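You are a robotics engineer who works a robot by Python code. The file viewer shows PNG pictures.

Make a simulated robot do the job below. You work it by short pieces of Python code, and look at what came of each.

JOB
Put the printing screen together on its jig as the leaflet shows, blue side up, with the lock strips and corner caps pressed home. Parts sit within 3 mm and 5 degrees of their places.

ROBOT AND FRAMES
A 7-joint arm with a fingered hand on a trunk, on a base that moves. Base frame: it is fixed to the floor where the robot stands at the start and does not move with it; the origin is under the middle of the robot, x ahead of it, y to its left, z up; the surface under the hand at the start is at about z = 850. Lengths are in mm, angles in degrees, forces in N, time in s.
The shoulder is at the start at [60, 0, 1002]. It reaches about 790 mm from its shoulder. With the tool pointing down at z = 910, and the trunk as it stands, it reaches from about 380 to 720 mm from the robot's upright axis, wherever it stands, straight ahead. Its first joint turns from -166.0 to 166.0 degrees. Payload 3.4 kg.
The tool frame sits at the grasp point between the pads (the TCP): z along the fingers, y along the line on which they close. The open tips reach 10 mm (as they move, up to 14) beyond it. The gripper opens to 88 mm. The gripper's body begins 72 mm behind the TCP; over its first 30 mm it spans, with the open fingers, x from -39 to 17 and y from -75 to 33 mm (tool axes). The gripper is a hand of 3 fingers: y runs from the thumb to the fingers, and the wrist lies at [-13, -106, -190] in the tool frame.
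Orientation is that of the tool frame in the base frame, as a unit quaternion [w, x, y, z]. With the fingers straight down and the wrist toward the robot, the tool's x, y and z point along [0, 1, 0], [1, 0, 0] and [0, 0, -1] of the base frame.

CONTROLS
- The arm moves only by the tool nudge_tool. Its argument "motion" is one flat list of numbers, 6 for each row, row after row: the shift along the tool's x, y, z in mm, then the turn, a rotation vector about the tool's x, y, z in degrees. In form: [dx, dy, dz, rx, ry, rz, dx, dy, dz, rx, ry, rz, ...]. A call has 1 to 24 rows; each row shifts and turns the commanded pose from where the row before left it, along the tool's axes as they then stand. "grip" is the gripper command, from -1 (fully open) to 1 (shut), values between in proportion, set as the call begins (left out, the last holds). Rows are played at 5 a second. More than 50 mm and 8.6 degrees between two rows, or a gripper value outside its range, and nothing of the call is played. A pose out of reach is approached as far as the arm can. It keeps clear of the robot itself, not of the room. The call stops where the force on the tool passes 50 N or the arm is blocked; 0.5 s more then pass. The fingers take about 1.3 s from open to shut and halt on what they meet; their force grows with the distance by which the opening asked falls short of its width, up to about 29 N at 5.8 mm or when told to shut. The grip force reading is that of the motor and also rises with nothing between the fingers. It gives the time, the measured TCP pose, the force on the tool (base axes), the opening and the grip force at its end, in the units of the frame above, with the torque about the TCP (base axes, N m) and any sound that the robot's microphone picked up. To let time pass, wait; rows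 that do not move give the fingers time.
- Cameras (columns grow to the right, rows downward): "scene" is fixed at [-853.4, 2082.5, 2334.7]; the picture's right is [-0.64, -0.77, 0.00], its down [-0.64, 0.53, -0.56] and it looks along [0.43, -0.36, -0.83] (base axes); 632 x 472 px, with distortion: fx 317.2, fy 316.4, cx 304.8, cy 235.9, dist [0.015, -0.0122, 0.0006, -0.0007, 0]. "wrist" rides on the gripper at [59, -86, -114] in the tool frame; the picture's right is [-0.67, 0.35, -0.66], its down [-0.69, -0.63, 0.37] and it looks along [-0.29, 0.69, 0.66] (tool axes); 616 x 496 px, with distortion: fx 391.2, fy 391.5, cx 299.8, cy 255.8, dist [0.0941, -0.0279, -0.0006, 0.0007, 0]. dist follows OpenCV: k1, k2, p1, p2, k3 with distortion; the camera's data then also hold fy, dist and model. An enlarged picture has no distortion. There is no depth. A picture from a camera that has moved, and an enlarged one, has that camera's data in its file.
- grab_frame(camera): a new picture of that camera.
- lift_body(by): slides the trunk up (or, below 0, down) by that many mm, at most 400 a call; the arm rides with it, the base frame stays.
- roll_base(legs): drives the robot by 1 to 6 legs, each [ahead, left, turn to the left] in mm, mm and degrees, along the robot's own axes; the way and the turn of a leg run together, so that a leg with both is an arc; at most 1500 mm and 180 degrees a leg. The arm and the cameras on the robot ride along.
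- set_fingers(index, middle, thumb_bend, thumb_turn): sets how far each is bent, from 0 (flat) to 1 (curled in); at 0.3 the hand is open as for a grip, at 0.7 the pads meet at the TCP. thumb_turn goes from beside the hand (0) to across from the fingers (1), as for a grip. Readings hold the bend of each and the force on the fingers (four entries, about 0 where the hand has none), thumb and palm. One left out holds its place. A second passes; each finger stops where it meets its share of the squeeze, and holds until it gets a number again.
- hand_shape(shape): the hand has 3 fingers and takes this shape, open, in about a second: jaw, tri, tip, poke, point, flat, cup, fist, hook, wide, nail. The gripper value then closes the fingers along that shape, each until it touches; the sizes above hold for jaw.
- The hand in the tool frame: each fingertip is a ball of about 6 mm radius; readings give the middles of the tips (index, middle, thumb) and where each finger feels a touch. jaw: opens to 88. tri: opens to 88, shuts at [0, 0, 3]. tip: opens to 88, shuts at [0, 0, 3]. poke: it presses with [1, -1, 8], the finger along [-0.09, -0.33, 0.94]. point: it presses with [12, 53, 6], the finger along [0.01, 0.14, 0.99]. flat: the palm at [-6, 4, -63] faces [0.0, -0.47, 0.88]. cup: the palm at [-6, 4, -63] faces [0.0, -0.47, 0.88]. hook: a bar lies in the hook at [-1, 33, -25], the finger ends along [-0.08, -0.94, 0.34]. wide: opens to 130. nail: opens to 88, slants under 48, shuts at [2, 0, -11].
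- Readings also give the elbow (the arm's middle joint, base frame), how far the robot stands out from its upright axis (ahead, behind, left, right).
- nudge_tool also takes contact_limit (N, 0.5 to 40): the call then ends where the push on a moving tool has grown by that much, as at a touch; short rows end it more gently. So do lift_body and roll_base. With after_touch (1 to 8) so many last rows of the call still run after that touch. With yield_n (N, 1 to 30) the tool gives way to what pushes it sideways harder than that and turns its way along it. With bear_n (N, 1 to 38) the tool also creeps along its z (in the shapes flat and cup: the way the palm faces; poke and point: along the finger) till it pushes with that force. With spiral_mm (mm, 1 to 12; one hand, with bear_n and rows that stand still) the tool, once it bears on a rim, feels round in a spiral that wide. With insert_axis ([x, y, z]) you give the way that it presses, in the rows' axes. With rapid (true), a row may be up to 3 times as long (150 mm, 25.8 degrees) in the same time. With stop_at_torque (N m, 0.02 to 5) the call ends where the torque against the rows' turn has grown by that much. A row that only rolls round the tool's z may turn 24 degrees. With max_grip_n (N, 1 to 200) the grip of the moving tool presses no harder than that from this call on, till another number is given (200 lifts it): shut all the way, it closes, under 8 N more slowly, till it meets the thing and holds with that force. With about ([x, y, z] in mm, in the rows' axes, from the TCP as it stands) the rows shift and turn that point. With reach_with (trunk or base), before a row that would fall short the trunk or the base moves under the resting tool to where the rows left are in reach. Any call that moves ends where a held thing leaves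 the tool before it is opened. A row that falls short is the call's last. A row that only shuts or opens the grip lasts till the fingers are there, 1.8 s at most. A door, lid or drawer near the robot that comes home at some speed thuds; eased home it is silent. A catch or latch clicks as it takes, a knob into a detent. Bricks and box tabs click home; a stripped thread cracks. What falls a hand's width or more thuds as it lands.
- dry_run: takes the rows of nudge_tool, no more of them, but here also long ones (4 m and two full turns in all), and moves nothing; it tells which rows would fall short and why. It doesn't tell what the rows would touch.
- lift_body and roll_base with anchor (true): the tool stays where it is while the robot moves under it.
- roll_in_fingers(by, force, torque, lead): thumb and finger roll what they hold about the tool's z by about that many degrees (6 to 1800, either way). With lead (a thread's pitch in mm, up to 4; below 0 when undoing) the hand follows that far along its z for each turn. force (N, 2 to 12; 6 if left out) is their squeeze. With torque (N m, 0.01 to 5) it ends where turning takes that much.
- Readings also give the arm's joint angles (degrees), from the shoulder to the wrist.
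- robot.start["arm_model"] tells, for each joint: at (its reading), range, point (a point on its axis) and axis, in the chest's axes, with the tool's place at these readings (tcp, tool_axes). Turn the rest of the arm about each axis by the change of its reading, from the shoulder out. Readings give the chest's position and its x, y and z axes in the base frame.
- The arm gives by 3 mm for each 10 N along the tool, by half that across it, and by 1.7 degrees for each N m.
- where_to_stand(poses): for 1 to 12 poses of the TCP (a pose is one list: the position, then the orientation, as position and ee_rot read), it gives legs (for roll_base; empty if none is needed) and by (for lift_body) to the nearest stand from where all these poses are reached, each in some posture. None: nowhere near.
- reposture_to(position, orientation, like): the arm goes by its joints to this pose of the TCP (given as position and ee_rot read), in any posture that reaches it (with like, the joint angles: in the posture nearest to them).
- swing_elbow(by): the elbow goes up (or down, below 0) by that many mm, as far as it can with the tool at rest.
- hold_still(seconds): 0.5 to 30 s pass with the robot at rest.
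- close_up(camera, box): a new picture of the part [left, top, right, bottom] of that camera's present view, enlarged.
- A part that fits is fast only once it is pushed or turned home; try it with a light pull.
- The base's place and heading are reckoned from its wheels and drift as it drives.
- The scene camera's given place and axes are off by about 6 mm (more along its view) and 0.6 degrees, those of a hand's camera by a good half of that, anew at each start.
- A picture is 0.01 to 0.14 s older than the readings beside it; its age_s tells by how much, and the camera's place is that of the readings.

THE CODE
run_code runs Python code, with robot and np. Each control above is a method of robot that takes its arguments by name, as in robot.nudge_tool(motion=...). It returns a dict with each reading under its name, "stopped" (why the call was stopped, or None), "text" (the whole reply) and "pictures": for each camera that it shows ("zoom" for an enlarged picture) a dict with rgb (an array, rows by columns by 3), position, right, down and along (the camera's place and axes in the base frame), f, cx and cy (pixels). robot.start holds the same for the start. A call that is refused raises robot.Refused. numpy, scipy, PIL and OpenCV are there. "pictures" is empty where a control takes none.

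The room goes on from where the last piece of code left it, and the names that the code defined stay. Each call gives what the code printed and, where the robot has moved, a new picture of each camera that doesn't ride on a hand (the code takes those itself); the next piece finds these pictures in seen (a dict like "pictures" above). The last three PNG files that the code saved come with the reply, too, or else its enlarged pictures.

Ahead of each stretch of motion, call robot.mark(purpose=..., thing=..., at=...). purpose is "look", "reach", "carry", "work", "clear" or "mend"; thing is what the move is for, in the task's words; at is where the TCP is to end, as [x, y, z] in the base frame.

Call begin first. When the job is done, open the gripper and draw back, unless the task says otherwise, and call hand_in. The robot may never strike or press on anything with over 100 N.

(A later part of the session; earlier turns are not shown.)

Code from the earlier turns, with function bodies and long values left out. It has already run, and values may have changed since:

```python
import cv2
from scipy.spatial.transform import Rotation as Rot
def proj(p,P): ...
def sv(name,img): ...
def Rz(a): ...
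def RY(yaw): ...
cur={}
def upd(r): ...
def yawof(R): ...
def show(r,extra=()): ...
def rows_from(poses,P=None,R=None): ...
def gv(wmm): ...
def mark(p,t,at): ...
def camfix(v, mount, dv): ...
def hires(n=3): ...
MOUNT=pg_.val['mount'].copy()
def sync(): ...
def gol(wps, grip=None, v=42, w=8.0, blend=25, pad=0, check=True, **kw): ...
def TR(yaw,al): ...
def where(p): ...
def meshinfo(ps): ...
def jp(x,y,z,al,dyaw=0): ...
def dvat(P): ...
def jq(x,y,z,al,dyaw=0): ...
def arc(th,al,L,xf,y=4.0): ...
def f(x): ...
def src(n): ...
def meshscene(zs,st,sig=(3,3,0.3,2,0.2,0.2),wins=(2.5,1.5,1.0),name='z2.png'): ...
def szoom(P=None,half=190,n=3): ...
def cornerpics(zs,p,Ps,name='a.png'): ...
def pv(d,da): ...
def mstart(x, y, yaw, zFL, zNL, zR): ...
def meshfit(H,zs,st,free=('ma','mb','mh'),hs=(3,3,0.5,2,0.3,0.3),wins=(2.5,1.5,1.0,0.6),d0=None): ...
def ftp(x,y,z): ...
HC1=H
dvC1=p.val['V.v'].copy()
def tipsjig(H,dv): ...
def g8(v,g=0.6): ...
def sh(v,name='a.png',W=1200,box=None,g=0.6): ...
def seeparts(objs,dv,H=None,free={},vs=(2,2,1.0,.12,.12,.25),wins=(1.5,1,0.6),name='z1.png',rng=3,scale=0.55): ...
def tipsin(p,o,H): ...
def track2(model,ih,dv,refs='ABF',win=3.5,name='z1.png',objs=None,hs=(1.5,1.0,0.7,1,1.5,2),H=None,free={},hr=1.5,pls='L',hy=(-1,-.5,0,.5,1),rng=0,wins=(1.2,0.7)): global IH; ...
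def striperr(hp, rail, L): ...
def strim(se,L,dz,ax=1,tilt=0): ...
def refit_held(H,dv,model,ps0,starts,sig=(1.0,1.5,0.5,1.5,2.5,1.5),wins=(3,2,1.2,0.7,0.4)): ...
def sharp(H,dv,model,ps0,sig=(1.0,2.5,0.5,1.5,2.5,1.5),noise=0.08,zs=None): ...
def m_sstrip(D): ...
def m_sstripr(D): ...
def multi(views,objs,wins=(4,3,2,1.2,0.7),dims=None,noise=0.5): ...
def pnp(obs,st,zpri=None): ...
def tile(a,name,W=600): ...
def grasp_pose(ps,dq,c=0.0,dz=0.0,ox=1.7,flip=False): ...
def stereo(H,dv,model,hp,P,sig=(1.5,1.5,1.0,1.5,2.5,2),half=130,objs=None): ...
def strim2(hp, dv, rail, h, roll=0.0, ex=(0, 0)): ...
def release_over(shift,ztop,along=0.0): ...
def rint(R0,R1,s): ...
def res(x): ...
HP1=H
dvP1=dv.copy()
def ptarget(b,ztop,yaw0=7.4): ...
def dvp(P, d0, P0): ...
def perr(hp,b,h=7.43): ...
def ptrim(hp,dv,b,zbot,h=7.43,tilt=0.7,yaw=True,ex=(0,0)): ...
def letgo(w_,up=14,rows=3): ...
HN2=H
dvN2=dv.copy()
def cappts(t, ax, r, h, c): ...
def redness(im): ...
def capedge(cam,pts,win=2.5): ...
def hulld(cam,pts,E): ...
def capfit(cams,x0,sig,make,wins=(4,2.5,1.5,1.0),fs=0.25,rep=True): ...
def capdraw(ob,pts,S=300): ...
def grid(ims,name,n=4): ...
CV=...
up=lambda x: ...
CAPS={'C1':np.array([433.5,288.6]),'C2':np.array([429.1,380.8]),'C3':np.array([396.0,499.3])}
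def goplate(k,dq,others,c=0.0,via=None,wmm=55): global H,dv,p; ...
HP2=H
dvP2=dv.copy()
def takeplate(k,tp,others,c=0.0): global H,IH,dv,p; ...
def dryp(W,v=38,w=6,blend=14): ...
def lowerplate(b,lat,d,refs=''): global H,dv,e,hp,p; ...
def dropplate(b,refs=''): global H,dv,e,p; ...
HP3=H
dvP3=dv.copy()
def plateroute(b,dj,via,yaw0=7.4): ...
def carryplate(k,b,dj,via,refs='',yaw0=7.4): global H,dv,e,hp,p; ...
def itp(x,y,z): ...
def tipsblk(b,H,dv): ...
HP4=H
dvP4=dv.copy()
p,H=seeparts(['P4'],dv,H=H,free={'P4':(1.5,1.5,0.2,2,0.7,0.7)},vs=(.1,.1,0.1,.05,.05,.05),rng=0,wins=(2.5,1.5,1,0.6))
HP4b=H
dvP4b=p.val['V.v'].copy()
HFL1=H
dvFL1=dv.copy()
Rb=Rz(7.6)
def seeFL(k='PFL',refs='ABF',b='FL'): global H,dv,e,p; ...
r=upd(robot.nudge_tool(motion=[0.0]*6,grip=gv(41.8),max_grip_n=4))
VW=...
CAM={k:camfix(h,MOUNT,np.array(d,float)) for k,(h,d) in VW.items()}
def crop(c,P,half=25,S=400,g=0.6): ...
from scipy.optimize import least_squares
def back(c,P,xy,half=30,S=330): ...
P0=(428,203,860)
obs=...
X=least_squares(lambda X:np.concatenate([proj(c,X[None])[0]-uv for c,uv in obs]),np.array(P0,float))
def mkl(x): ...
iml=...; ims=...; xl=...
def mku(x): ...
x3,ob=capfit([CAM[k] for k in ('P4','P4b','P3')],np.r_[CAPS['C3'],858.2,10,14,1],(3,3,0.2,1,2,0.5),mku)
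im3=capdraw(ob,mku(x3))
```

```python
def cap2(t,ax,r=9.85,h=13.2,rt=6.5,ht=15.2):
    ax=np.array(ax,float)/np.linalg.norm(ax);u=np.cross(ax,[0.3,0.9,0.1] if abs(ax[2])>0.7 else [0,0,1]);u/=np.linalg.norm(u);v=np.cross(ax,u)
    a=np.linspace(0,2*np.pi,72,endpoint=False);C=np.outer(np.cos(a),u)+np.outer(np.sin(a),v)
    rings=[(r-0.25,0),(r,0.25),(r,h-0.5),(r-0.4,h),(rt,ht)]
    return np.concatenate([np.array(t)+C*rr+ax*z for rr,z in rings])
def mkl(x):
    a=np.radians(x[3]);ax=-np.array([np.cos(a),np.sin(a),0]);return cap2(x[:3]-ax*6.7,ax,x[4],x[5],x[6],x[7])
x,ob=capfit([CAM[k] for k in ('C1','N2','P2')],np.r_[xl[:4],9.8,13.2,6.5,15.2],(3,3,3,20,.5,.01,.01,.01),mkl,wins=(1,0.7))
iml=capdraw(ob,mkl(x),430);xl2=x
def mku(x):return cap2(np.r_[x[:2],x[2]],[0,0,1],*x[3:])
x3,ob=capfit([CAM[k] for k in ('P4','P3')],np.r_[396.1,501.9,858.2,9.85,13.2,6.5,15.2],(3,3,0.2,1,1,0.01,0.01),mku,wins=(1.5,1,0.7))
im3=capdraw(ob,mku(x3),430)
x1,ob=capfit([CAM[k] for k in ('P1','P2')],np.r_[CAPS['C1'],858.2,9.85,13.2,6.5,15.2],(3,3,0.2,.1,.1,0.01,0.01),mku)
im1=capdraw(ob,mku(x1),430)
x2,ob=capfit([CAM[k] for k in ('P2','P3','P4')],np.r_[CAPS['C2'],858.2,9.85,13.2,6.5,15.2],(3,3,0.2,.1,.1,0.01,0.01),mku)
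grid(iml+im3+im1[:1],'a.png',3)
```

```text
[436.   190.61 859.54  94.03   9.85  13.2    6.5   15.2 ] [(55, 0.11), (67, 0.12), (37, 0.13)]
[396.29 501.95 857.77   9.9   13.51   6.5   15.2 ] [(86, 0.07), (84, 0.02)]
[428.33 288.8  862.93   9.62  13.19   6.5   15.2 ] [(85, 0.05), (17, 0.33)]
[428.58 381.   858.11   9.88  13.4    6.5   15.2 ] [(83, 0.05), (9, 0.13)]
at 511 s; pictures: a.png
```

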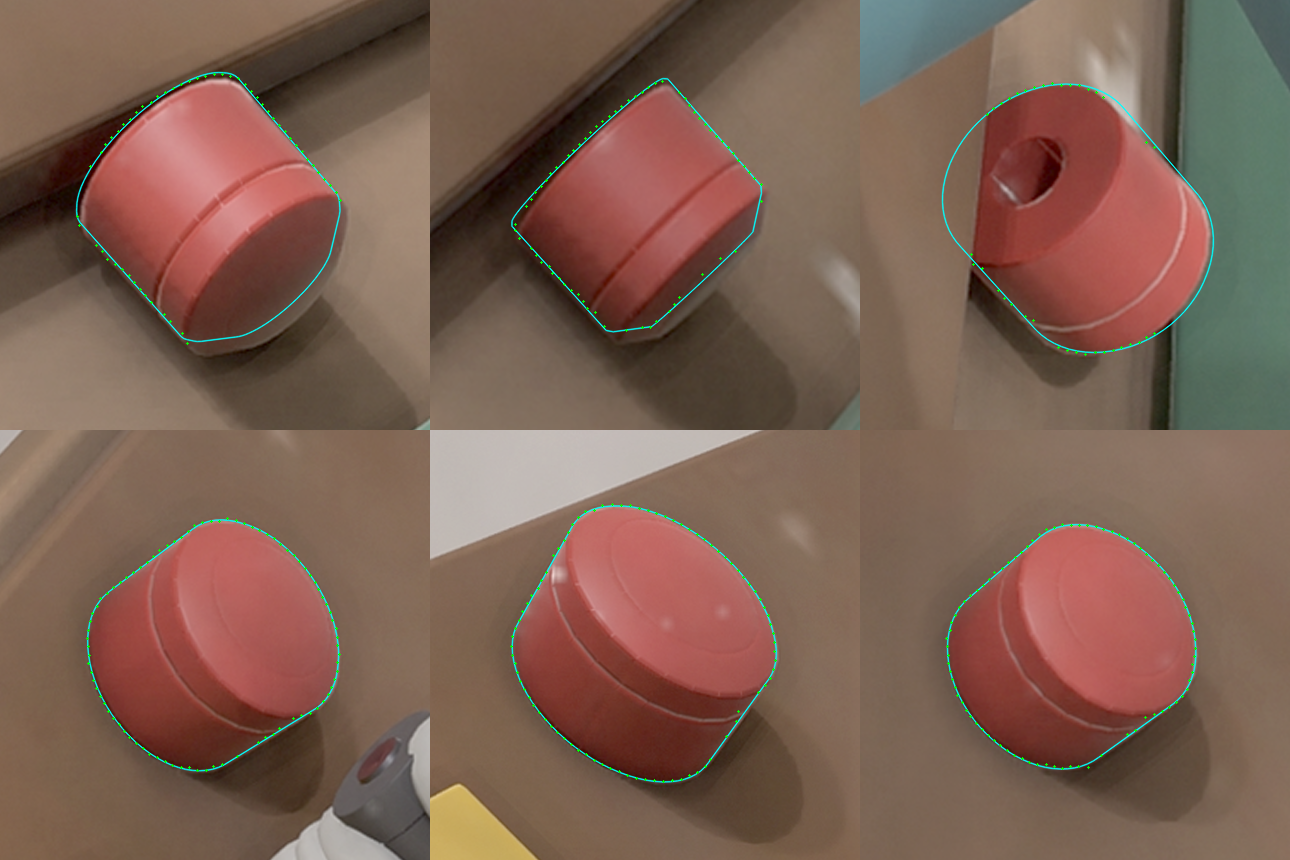

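```python
CAPS['C3']=np.array([396.3,501.9]);CAPS['C2']=np.array([428.7,381.0])
CD=(9.9,13.5,6.5,15.3)
def toolw(H,dv):
    Rv=Rot.from_rotvec(np.array(dv)[3:],degrees=True).as_matrix();return Rv@H['tR'],H['tP']+np.array(dv)[:3]
def seecap(x0,dv,sig=(4,4,0.6,0.01,0.01),wins=(5,3,1.5,1,0.7),H_=None,name='a.png'):
    # x0: centre of the open face, tilt about x and y
    global H
    H=hires() if H_ is None else H_
    c=camfix(H,MOUNT,np.array(dv,float))
    mk=lambda x:cap2(x[:3],Rot.from_rotvec([x[3],x[4],0],degrees=True).apply([0,0,1]),*CD)
    x,ob=capfit([c],np.array(x0,float),sig,mk,wins=wins)
    a=capdraw(ob,mk(x),600)[0];b=cv2.resize(g8(H),(int(600*H['rgb'].shape[1]/H['rgb'].shape[0]),600),interpolation=cv2.INTER_AREA)
    sv(name,np.hstack([a,b]))
    R,t=toolw(H,dv);tp=np.array(H['tips'])@R.T+t
    print('cap foot in tool',((x[:3]-t)@R).round(2),'tips rel foot',((tp-x[:3])@Rz(yawof(R))).round(1).tolist())
    return x
def capgrasp(c,dq,yaw=7.0,zt=9.8):
    R=RY(yaw);return np.r_[c[:2],858.2+zt+3.0]-R@[-2.3,0.3,0]-dq[:3],RY(yaw-dq[5])
dq=np.array([-4.2,11.4,0.0,0,0,0.74])
Pq,Rq=capgrasp(CAPS['C1'],dq);print(Pq)
Pc,Rc=sync()
W=[(Pc+Rb@[3,0,8],Rc),(Pc+Rb@[0,2,26],TR(5,97)),(np.array([480.,200,930]),TR(6,92)),(Pq+[4,-8,30],Rq),(Pq+[0,0,14],Rq),(Pq+[0,0,4],Rq)]
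mark('reach','corner cap',Pq)
r=gol(W,v=34,w=5,blend=8,max_grip_n=20)
x=seecap(np.r_[CAPS['C1'],858.2,0,0],dq)
```

```text
[437.12 279.45 871.  ]
t 512.9 P [438.0, 282.1, 875.8] yaw 6.16 tilt [-0.08 -0.09] F [-0.2, -0.1, -0.6] T [-0.03, 0.04, 0.0] w 42.6 gf 0.0 stop: None
   | joints allow a turn about the tool's z of: [100.0, -130.0]
   aim [437.12 279.45 875.  ] rows 9 joints [-24.9, 21.6, 8.9, 100.7, -38.7, 28.9, 53.9]
[433.11 289.1  858.72  -0.    -0.  ] [(72, 0.05)]
cap foot in tool [-4.18 -1.1  16.96] tips rel foot [[28.6, 9.3, 13.9], [28.1, -6.0, 13.7], [-26.8, 3.6, 14.5]]
at 513 s; pictures: scene, a.png
```

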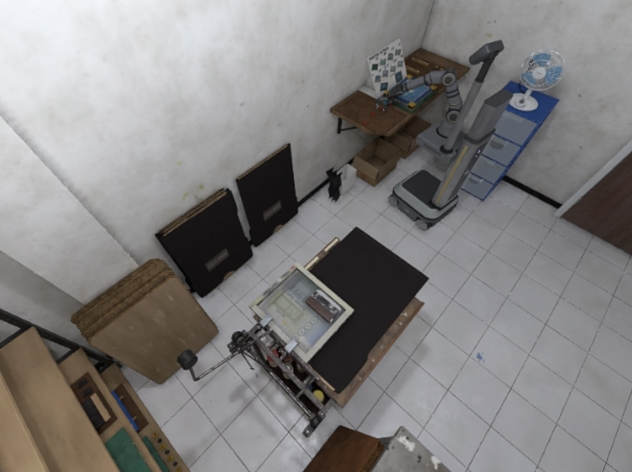

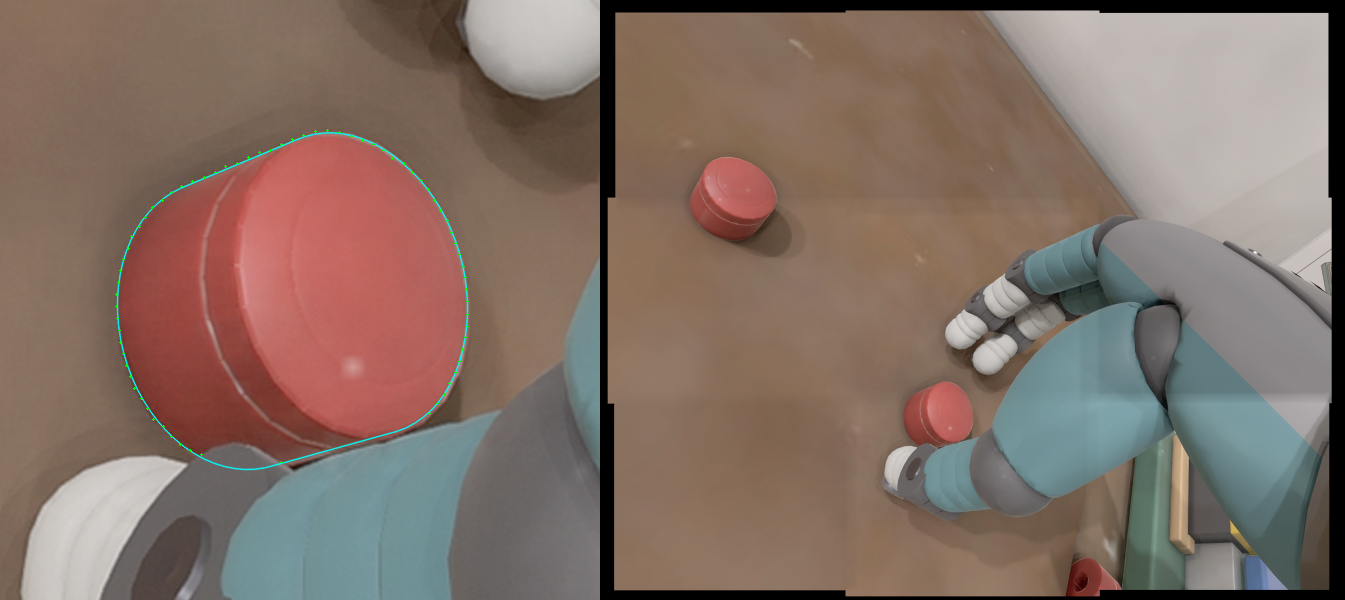

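```python
HK1=H;dvK1=dq.copy()
def takecap(x,dv,tgt=(-2.3,0.3,12.8),n=20):
    R,t=toolw(H,dv);f=(x[:3]-t)@R;d=f-np.array(tgt)
    r=upd(robot.nudge_tool(motion=[float(v) for v in d]+[0,0,0]+[0.0]*6));show(r)
    r=upd(robot.nudge_tool(motion=[0.0]*6,grip=1.0,max_grip_n=n));show(r,('finger forces','fingertips'))
    return seecap(np.r_[x[:3],0,0],dv,sig=(2,2,0.4,0.01,0.01),wins=(3,1.5,1,0.7))
x=takecap(x,dq)
```

```text
t 513.5 P [437.5, 278.1, 869.4] yaw 6.16 tilt [-0.08 -0.09] F [-0.1, -0.2, 0.3] T [0.02, 0.03, 0.01] w 42.6 gf 0.1 stop: None
   | joints allow a turn about the tool's z of: [100.0, -130.0]
t 515.4 P [437.5, 278.1, 869.4] yaw 6.16 tilt [-0.08 -0.09] F [-0.3, 0.1, 0.6] T [0.01, 0.03, 0.01] w 14.4 gf 14.1 stop: None
   | mean force: [0.06, -0.14, 0.13]
   | finger forces: [5.8, 4.6, 0.0, 0.0, 8.5, 0.0]
   | fingertips: [[4.8, 7.2, 2.7], [-10.2, 12.0, 2.6], [1.7, -12.1, 0.8]]
   | touch: [[2.3, 5.2, 1.5], [-8.5, 9.2, 2.0], [-0.6, -8.8, -0.6]]
   | joints allow a turn about the tool's z of: [100.0, -130.0]
[433.94 284.95 858.71   0.     0.  ] [(39, 0.12)]
cap foot in tool [-4.73  0.44 10.9 ] tips rel foot [[6.8, 9.5, 8.2], [11.6, -5.5, 8.3], [-12.5, 6.4, 10.1]]
at 515 s; pictures: scene, a.png
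```

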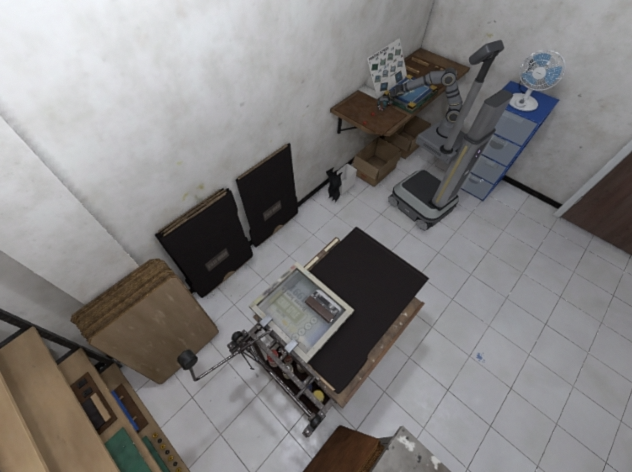

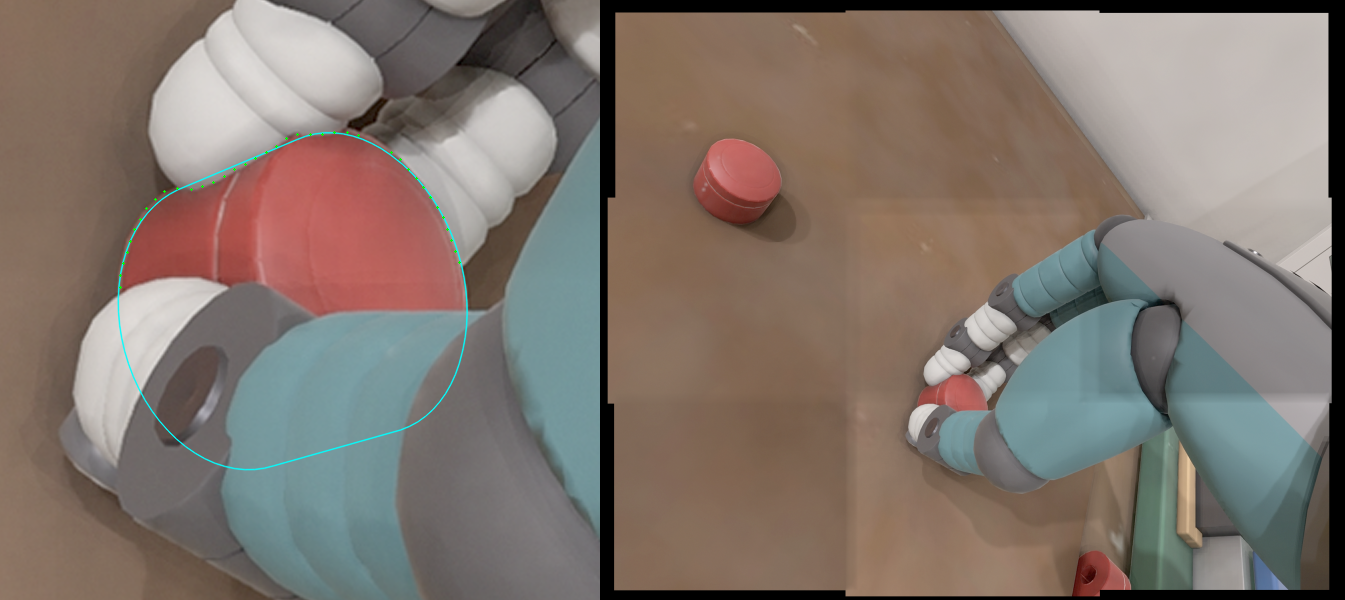

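```python
HK2=H;xK2=x.copy()
def touchc(r=None):
    r=cur['r'] if r is None else r
    T=[t for t in r['touch'] if t is not None and not isinstance(t,str) and len(t)==3]
    T=np.array(T,float)
    if len(T)==3:
        A=2*(T[1:,:2]-T[0,:2]);b=(T[1:,:2]**2).sum(1)-(T[0,:2]**2).sum();c=np.linalg.solve(A,b);return c.round(2),np.linalg.norm(T[0,:2]-c).round(2)
    return T
print(cur['r'].keys())
try:print(touchc())
except Exception as ex:print(ex)
for HH in (HK1,HK2):
    c=camfix(HH,MOUNT,dq);capfit([c],np.r_[CAPS['C2'],858.2],(3,3,0.01),lambda x:cap2(x,[0,0,1],*CD))
mark('carry','corner cap',cur['P']+[0,0,16])
Pc,Rc=sync();r=upd(robot.nudge_tool(motion=rows_from([(Pc+[0,0,6],Rc),(Pc+[1,-2,16],Rc)],Pc,Rc)));show(r,('finger forces','fingertips'))
H=hires();R,t=toolw(H,dq)
x=seecap(np.r_[t+R@[-4.9,0.3,10.9],0,0],dq,sig=(1.5,1.5,0.3,3,3),wins=(2,1.5,1,0.7),H_=H)
```

```text
dict_keys(['stopped', 'text', 'time', 'position', 'ee_rot', 'contact_force', 'mean force', 'torque', 'gripper_width', 'grasp_force', 'shape', 'bend', 'finger forces', 'fingertips', 'touch', 'joint angles', 'elbow', "joints allow a turn about the tool's z of", 'trunk travel left (down, up)', 'robot x, y, heading', 'stands out', 'chest position', 'chest axes', 'pictures'])
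(array([-5.91, -0.4 ]), np.float64(9.94))
[429.38 381.47 858.2 ] [(87, 0.1)]
[429.33 379.55 858.2 ] [(86, 0.08)]
t 516.5 P [437.6, 274.7, 887.0] yaw 6.16 tilt [-0.08 -0.09] F [-0.7, -0.6, 0.3] T [-0.02, 0.01, 0.01] w 6.8 gf 20.1 stop: None
   | finger forces: [0.1, 0.0, 0.0, 0.1, 0.0, 0.0]
   | fingertips: [[5.6, 2.2, 2.0], [-7.6, 2.9, -0.6], [-0.3, -4.3, 0.1]]
   | joints allow a turn about the tool's z of: [100.0, -130.0]
Traceback (most recent call last):
  File "code334", line 17, in <module>
    x=seecap(np.r_[t+R@[-4.9,0.3,10.9],0,0],dq,sig=(1.5,1.5,0.3,3,3),wins=(2,1.5,1,0.7),H_=H)
  File "code332", line 11, in seecap
    x,ob=capfit([c],np.array(x0,float),sig,mk,wins=wins)
         ~~~~~~^^^^^^^^^^^^^^^^^^^^^^^^^^^^^^^^^^^^^^^^^
  File "code299", line 39, in capfit
    x=least_squares(f,x,loss='cauchy',f_scale=max(fs,win*0.25)/0.5).x
      ~~~~~~~~~~~~~^^^^^^^^^^^^^^^^^^^^^^^^^^^^^^^^^^^^^^^^^^^^^^^^
  File "code299", line 38, in <lambda>
    f=lambda x:np.r_[np.concatenate([hulld(c,make(x),E)*d/0.5 for c,E,d in ob]),(x-x0)/sig]
                     ~~~~~~~~~~~~~~^^^^^^^^^^^^^^^^^^^^^^^^^^^^^^^^^^^^^^^^^^^^
ValueError: need at least one array to concatenate
at 517 s; pictures: scene, 3420_zoom.png, 3421_zoom.png, 3422_zoom.png
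```

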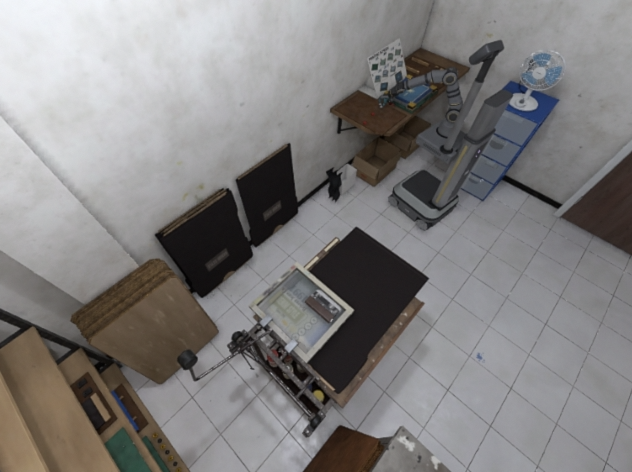

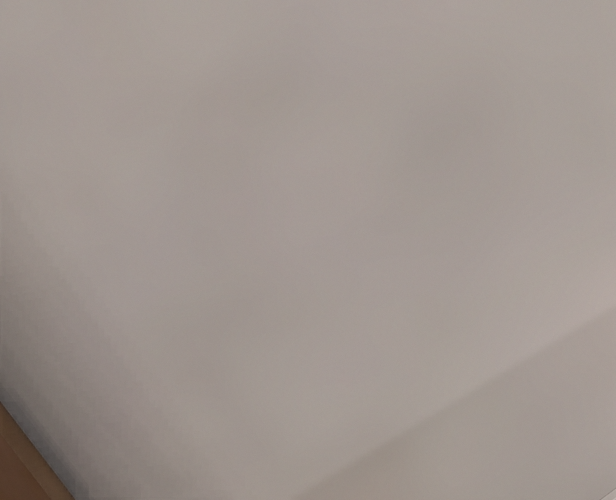

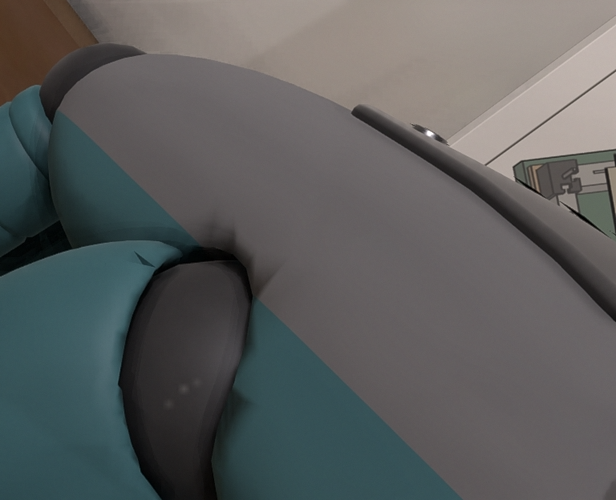

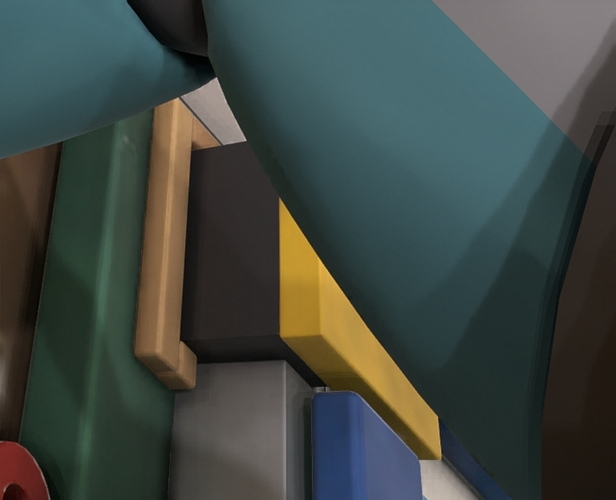

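```python
print(r['text'])
HK3=H;sh(H,'a.png',1300)
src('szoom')
z=szoom((430,260,860),170)
print(type(z))
```

```text
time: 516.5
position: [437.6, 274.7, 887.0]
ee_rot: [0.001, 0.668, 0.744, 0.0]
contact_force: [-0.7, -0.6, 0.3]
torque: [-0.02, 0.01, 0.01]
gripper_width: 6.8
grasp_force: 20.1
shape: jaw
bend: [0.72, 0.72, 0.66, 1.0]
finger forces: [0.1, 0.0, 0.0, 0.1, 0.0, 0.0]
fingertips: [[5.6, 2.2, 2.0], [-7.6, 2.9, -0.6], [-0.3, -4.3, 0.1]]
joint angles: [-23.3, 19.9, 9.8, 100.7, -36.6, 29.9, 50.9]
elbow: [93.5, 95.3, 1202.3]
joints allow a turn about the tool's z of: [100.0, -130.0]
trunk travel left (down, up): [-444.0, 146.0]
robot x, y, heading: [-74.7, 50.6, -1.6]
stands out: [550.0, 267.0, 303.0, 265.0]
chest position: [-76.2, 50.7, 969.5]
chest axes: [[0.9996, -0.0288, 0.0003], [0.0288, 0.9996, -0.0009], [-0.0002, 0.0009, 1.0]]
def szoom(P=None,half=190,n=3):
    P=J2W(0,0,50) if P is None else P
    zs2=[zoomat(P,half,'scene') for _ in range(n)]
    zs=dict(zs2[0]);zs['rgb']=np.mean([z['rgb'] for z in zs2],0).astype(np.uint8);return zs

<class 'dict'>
at 517 s; pictures: a.png
```

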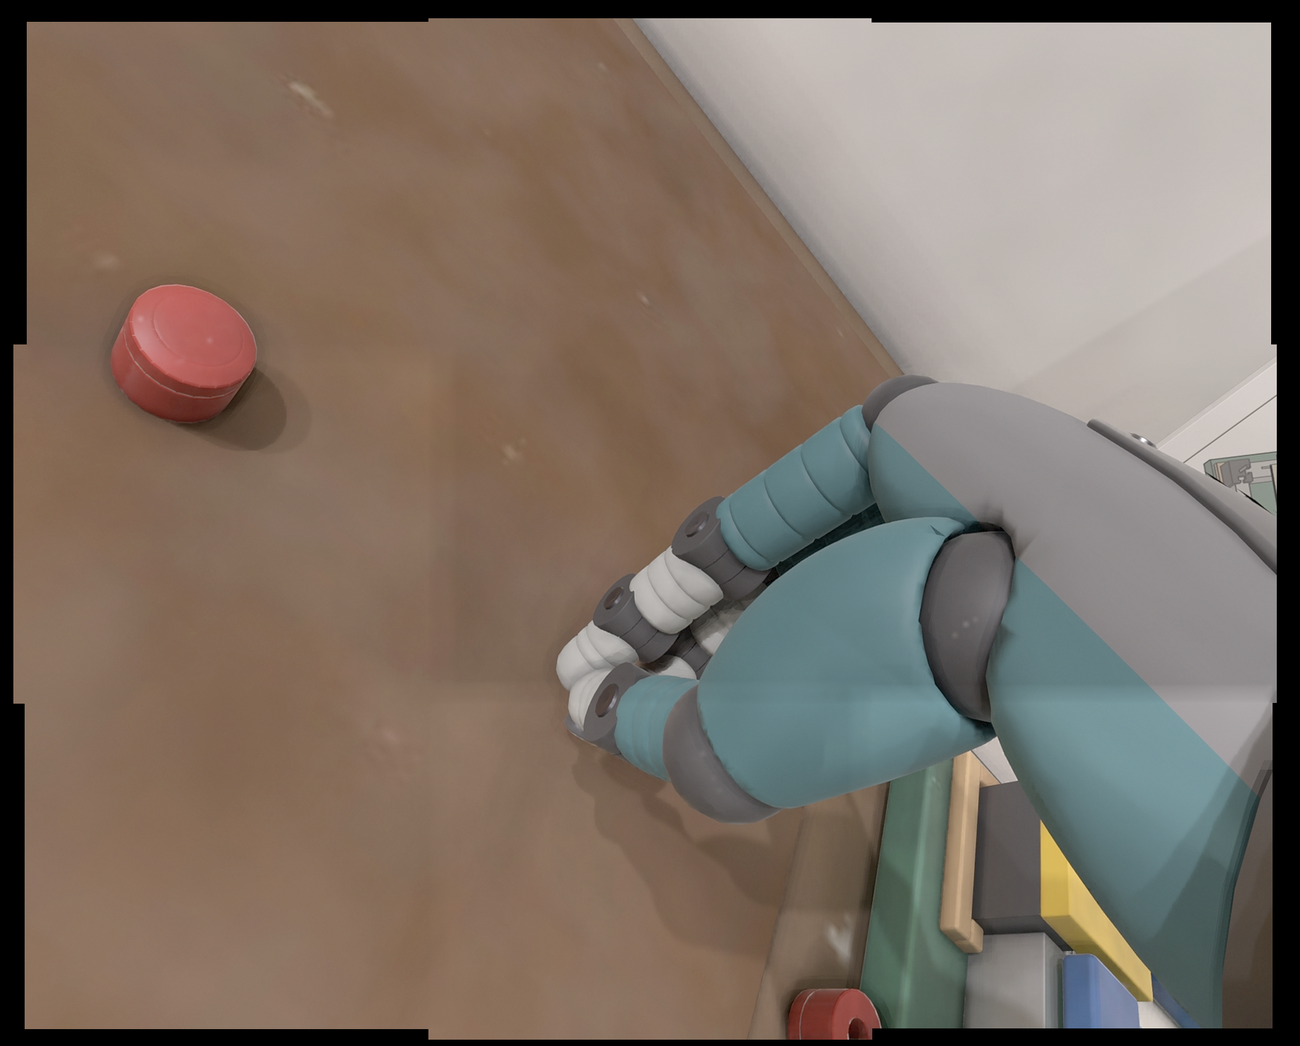

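```python
z=szoom((400,200,860),260,n=6)
z2=szoom((400,200,860),120,n=6)
a=cv2.resize(g8(z,0.7),None,fx=1.4,fy=1.4,interpolation=cv2.INTER_CUBIC);b=cv2.resize(g8(z2,0.7),None,fx=1.4,fy=1.4,interpolation=cv2.INTER_CUBIC)
print(a.shape,b.shape)
sv('a.png',a);sv('b.png',b)
c=camfix(H,MOUNT,dq)
sv('c.png',np.hstack([crop(camfix(HK1,MOUNT,dq),(440,190,860),50,600),crop(c,(440,190,860),50,600)]))
```

```text
(661, 885, 3) (661, 885, 3)
at 517 s; pictures: a.png, b.png, c.png
```

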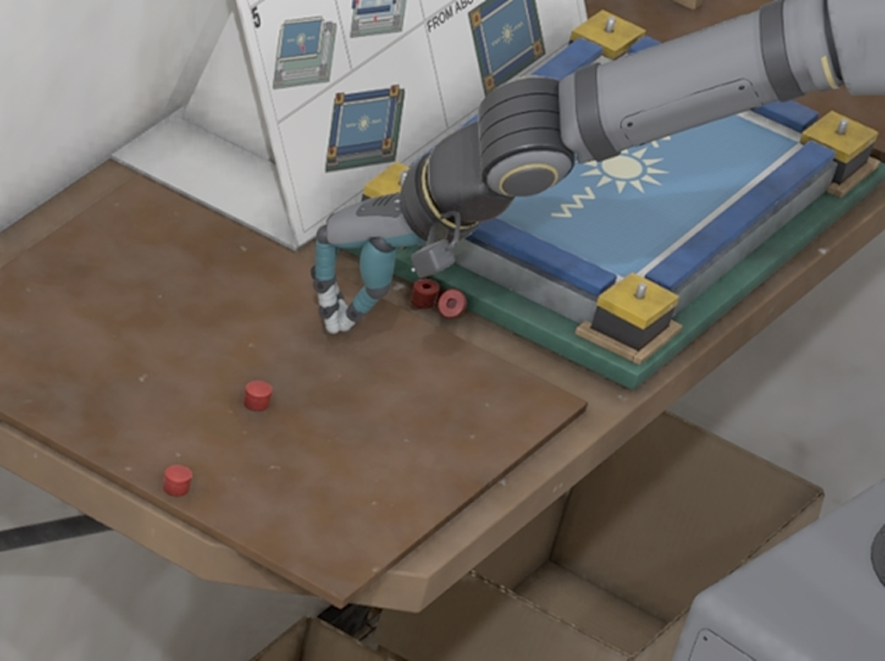

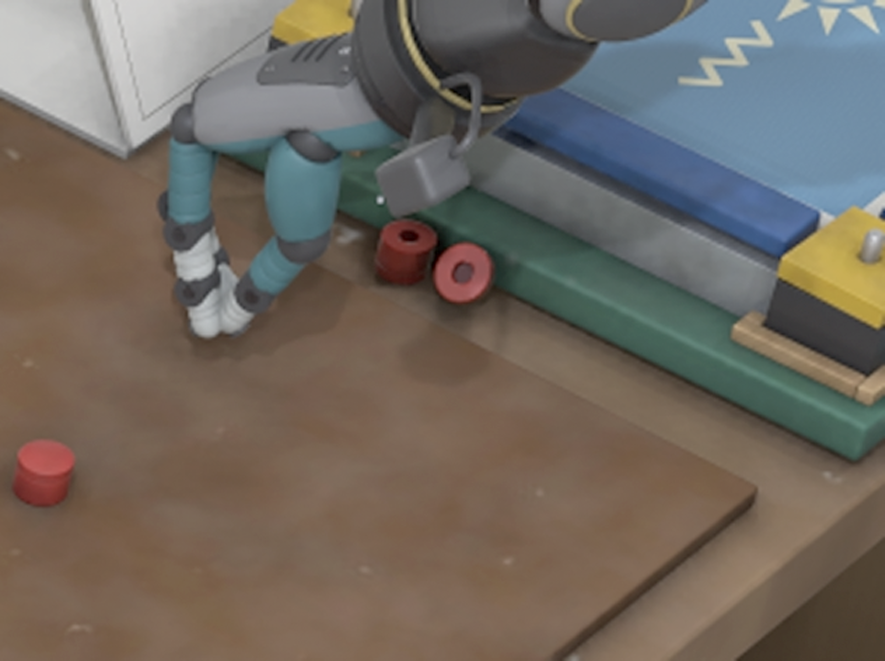

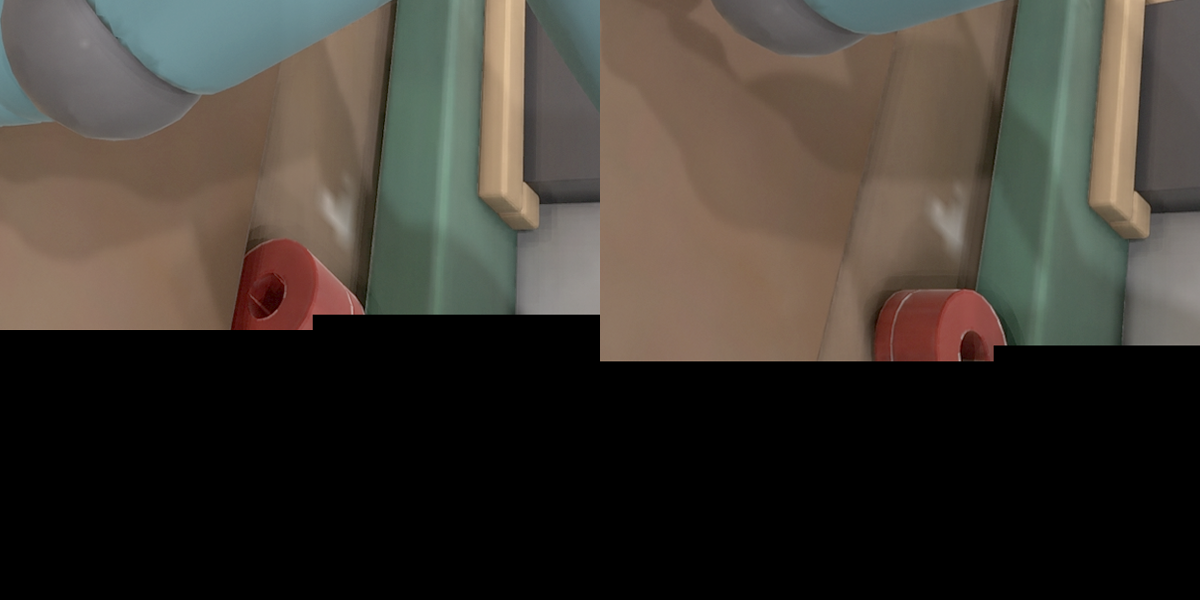

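```python
mark('mend','corner cap',cur['P'])
r=upd(robot.hand_shape(shape='tip'));show(r,('fingertips','bend','shape'))
H=hires();sh(H,'a.png',1000)
z2=szoom((420,260,880),110,n=4);sv('b.png',cv2.resize(g8(z2,0.7),None,fx=1.3,fy=1.3,interpolation=cv2.INTER_CUBIC))
```

```text
t 517.7 P [437.6, 274.7, 887.0] yaw 6.16 tilt [-0.08 -0.09] F [0.1, 0.6, 0.0] T [0.03, 0.02, 0.0] w 80.1 gf 0.0 stop: None
   | shape: tip
   | bend: [0.33, 0.92, 0.32, 0.97]
   | fingertips: [[1.1, 45.2, 3.1], [-8.3, -4.5, -38.3], [0.0, -46.4, 3.4]]
at 522 s; pictures: scene, a.png, b.png
```

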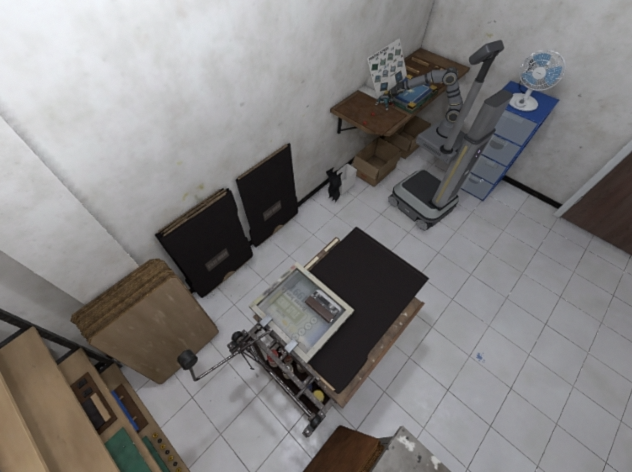

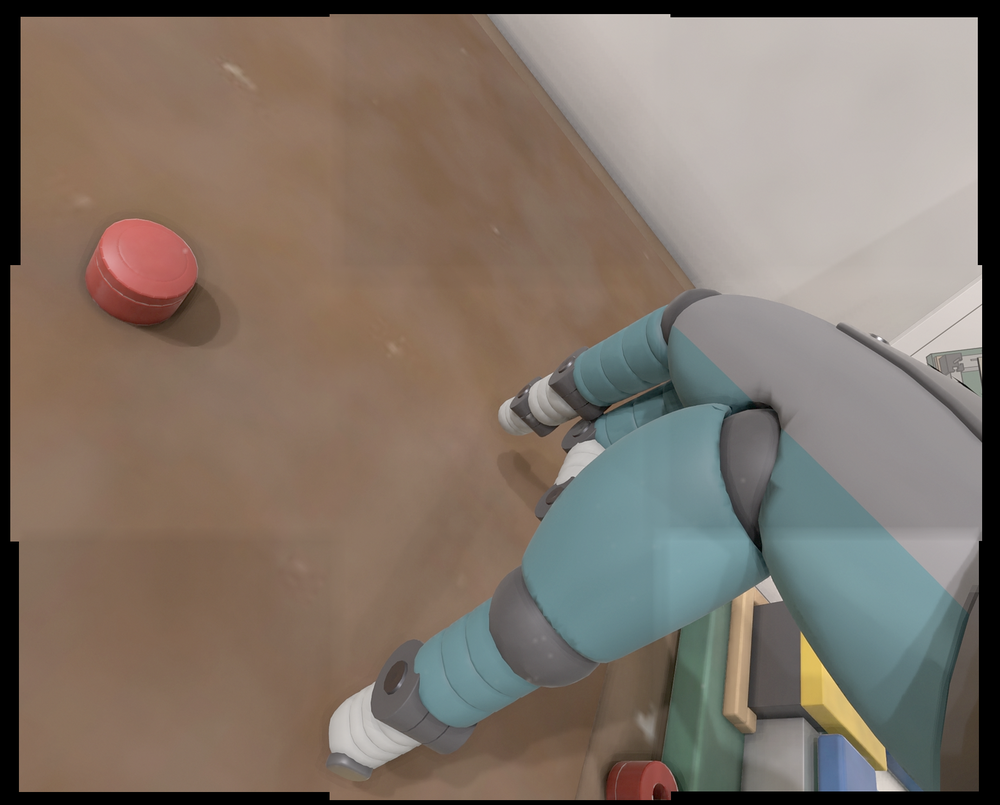

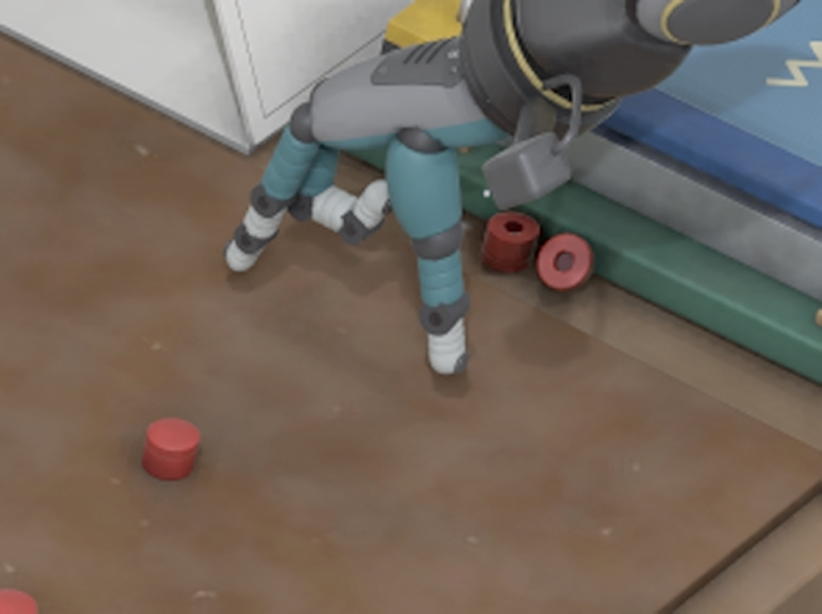

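```python
def capgrasp(c,dq,yaw=7.0,zt=9.3,z0=858.2):
    R=RY(yaw);return np.r_[c[:2],z0+zt+3.0]-R@[0.4,0.0,0]-dq[:3],RY(yaw-dq[5])
dq=np.array([-4.8,11.0,0.0,0,0,0.74]);CAPS['C2']=np.array([428.9,381.0])
Pq,Rq=capgrasp(CAPS['C2'],dq);print(Pq)
Pc,Rc=sync()
W=[(np.array([435,320,897.]),Rq),(Pq+[0,-4,24],Rq),(Pq+[0,0,12],Rq),(Pq+[0,0,3],Rq)]
mark('reach','corner cap',Pq)
r=gol(W,v=24,w=5,blend=8,grip=gv(35),max_grip_n=8);print(r['fingertips'])
x=seecap(np.r_[CAPS['C2'],858.2,0,0],dq,sig=(4,4,1.2,.01,.01))
```

```text
[433.75 369.6  870.5 ]
t 525.8 P [434.8, 370.9, 871.8] yaw 6.16 tilt [-0.08 -0.09] F [1.2, -0.1, 0.5] T [-0.03, 0.01, -0.01] w 33.6 gf 0.1 stop: None
   | joints allow a turn about the tool's z of: [60.0, -110.0]
   aim [433.75 369.6  873.5 ] rows 6 joints [-35.7, 32.1, 8.9, 85.3, -41.8, 38.2, 62.0]
[[0.1, 23.3, 3.6], [-8.4, -2.6, -39.8], [-0.1, -24.1, 3.0]]
[429.18 380.45 857.99   0.    -0.  ] [(66, 0.03)]
cap foot in tool [-1.59 -1.12 14.03] tips rel foot [[24.4, 1.7, 10.4], [-1.4, -6.8, 53.8], [-23.0, 1.5, 11.0]]
at 526 s; pictures: scene, a.png
```

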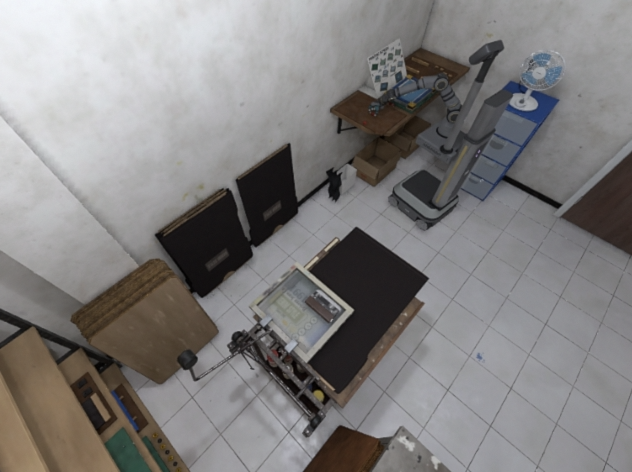

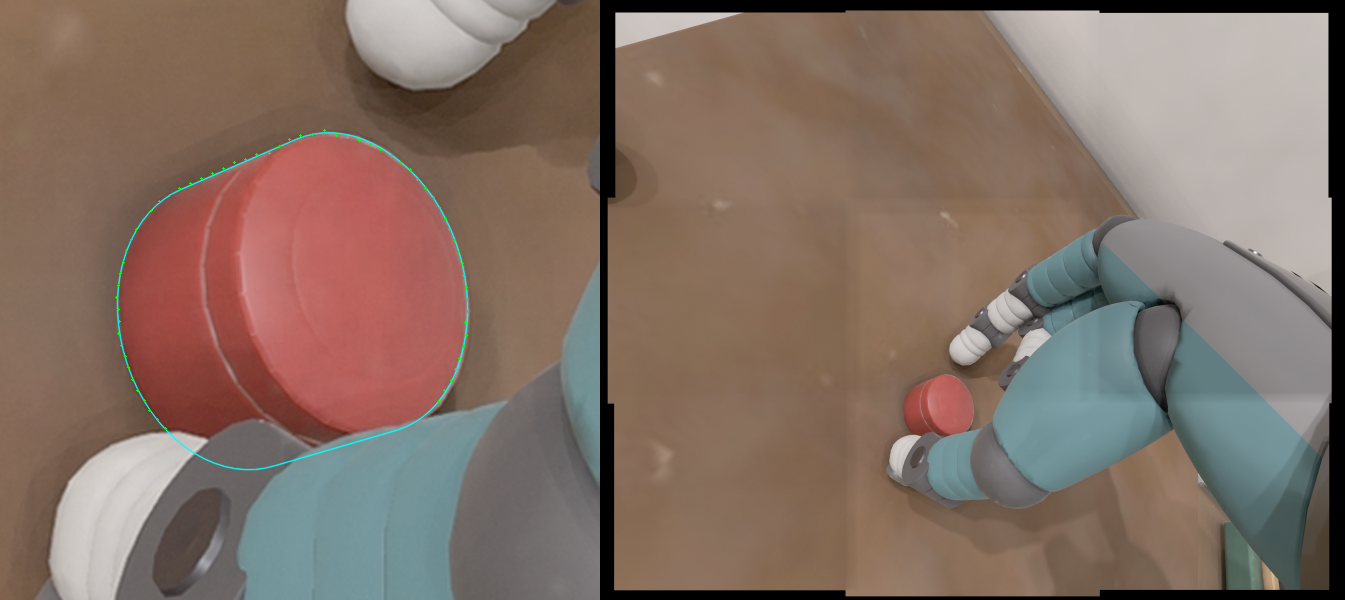

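```python
HK4=H
def capstep(x,dv,tgt=(0,-0.4,12.5),gain=1.0,z0=858.2):
    R,t=toolw(H,dv);f=(x[:3]-t)@R;d=(f-np.array(tgt))*gain
    r=upd(robot.nudge_tool(motion=[float(v) for v in d]+[0,0,0]));show(r)
    return seecap(np.r_[x[:2],z0,0,0],dv,sig=(3,3,1.5,0.01,0.01),wins=(3,1.5,1,0.7))
x=capstep(x,dq)
```

```text
t 526.3 P [435.3, 369.0, 871.3] yaw 6.16 tilt [-0.08 -0.09] F [0.6, -0.8, 0.2] T [-0.02, 0.03, 0.01] w 33.8 gf 0.0 stop: None
   | joints allow a turn about the tool's z of: [60.0, -110.0]
[429.75 379.75 858.58   0.    -0.  ] [(79, 0.04)]
cap foot in tool [-0.18 -0.73 12.57] tips rel foot [[24.0, 0.2, 9.3], [-1.9, -8.2, 52.4], [-23.4, 0.1, 9.5]]
at 526 s; pictures: scene, a.png
```

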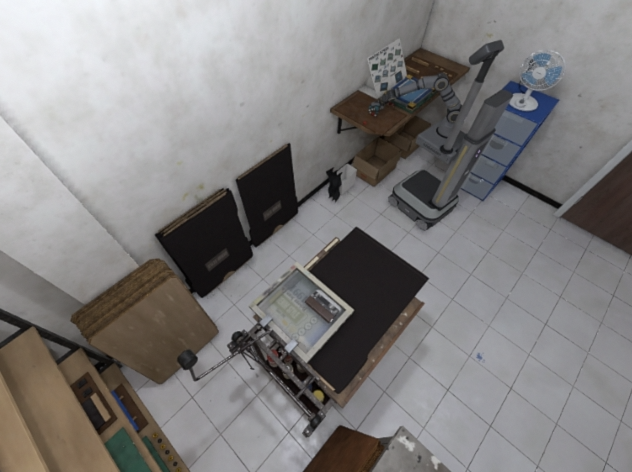

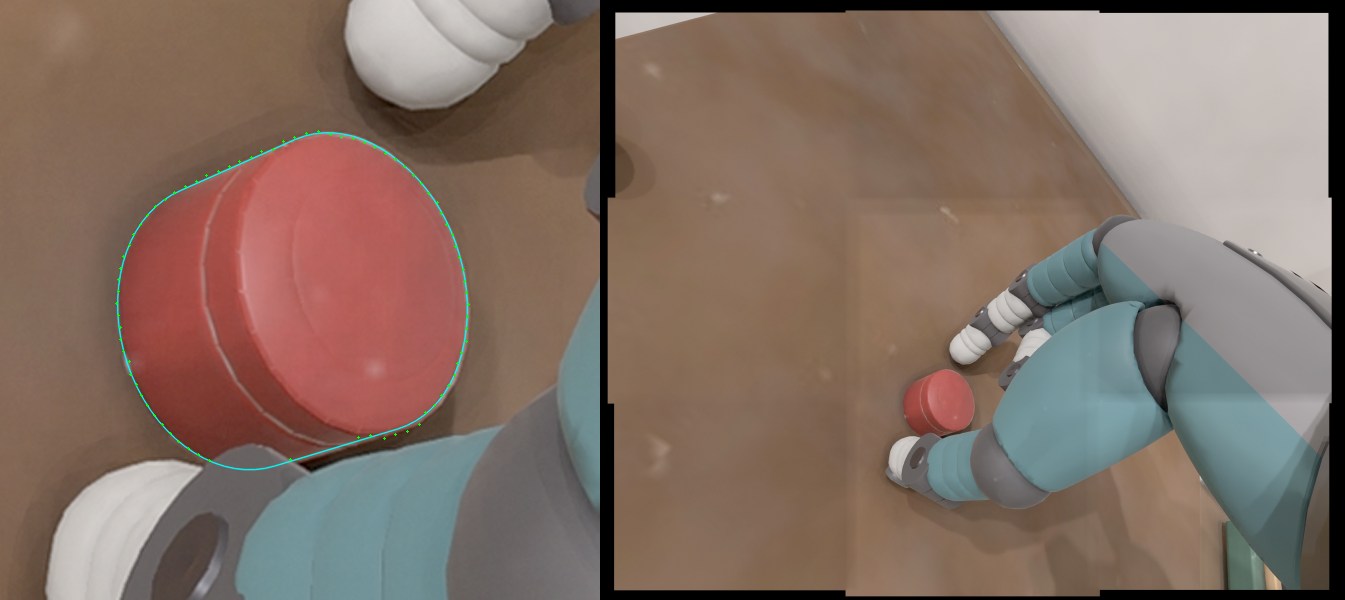

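```python
HK5=H;xK5=x.copy()
r=upd(robot.nudge_tool(motion=[0.0]*6,grip=1.0,max_grip_n=6));show(r,('finger forces','fingertips'))
x=seecap(np.r_[x[:3],0,0],dq,sig=(2,2,0.1,0.01,0.01),wins=(2,1.5,1,0.7))
```

```text
t 527.9 P [435.4, 368.8, 871.1] yaw 6.16 tilt [-0.08 -0.09] F [0.1, -1.3, -0.4] T [0.02, 0.03, -0.01] w 13.9 gf 5.9 stop: None
   | mean force: [0.08, -0.03, -0.04]
   | finger forces: [6.5, 0.0, 0.0, 0.0, 6.5, 0.0]
   | fingertips: [[0.1, 12.0, 4.5], [-6.5, -1.9, -43.5], [0.7, -13.6, 1.8]]
   | touch: [[0.2, 8.8, 2.8], -, [0.2, -9.8, 1.3]]
   | joints allow a turn about the tool's z of: [60.0, -110.0]
[431.78 379.27 858.59  -0.    -0.  ] [(53, 0.1)]
cap foot in tool [-0.67  1.16 12.38] tips rel foot [[10.8, 0.8, 7.9], [-3.1, -5.8, 55.9], [-14.8, 1.4, 10.6]]
at 528 s; pictures: scene, a.png
```

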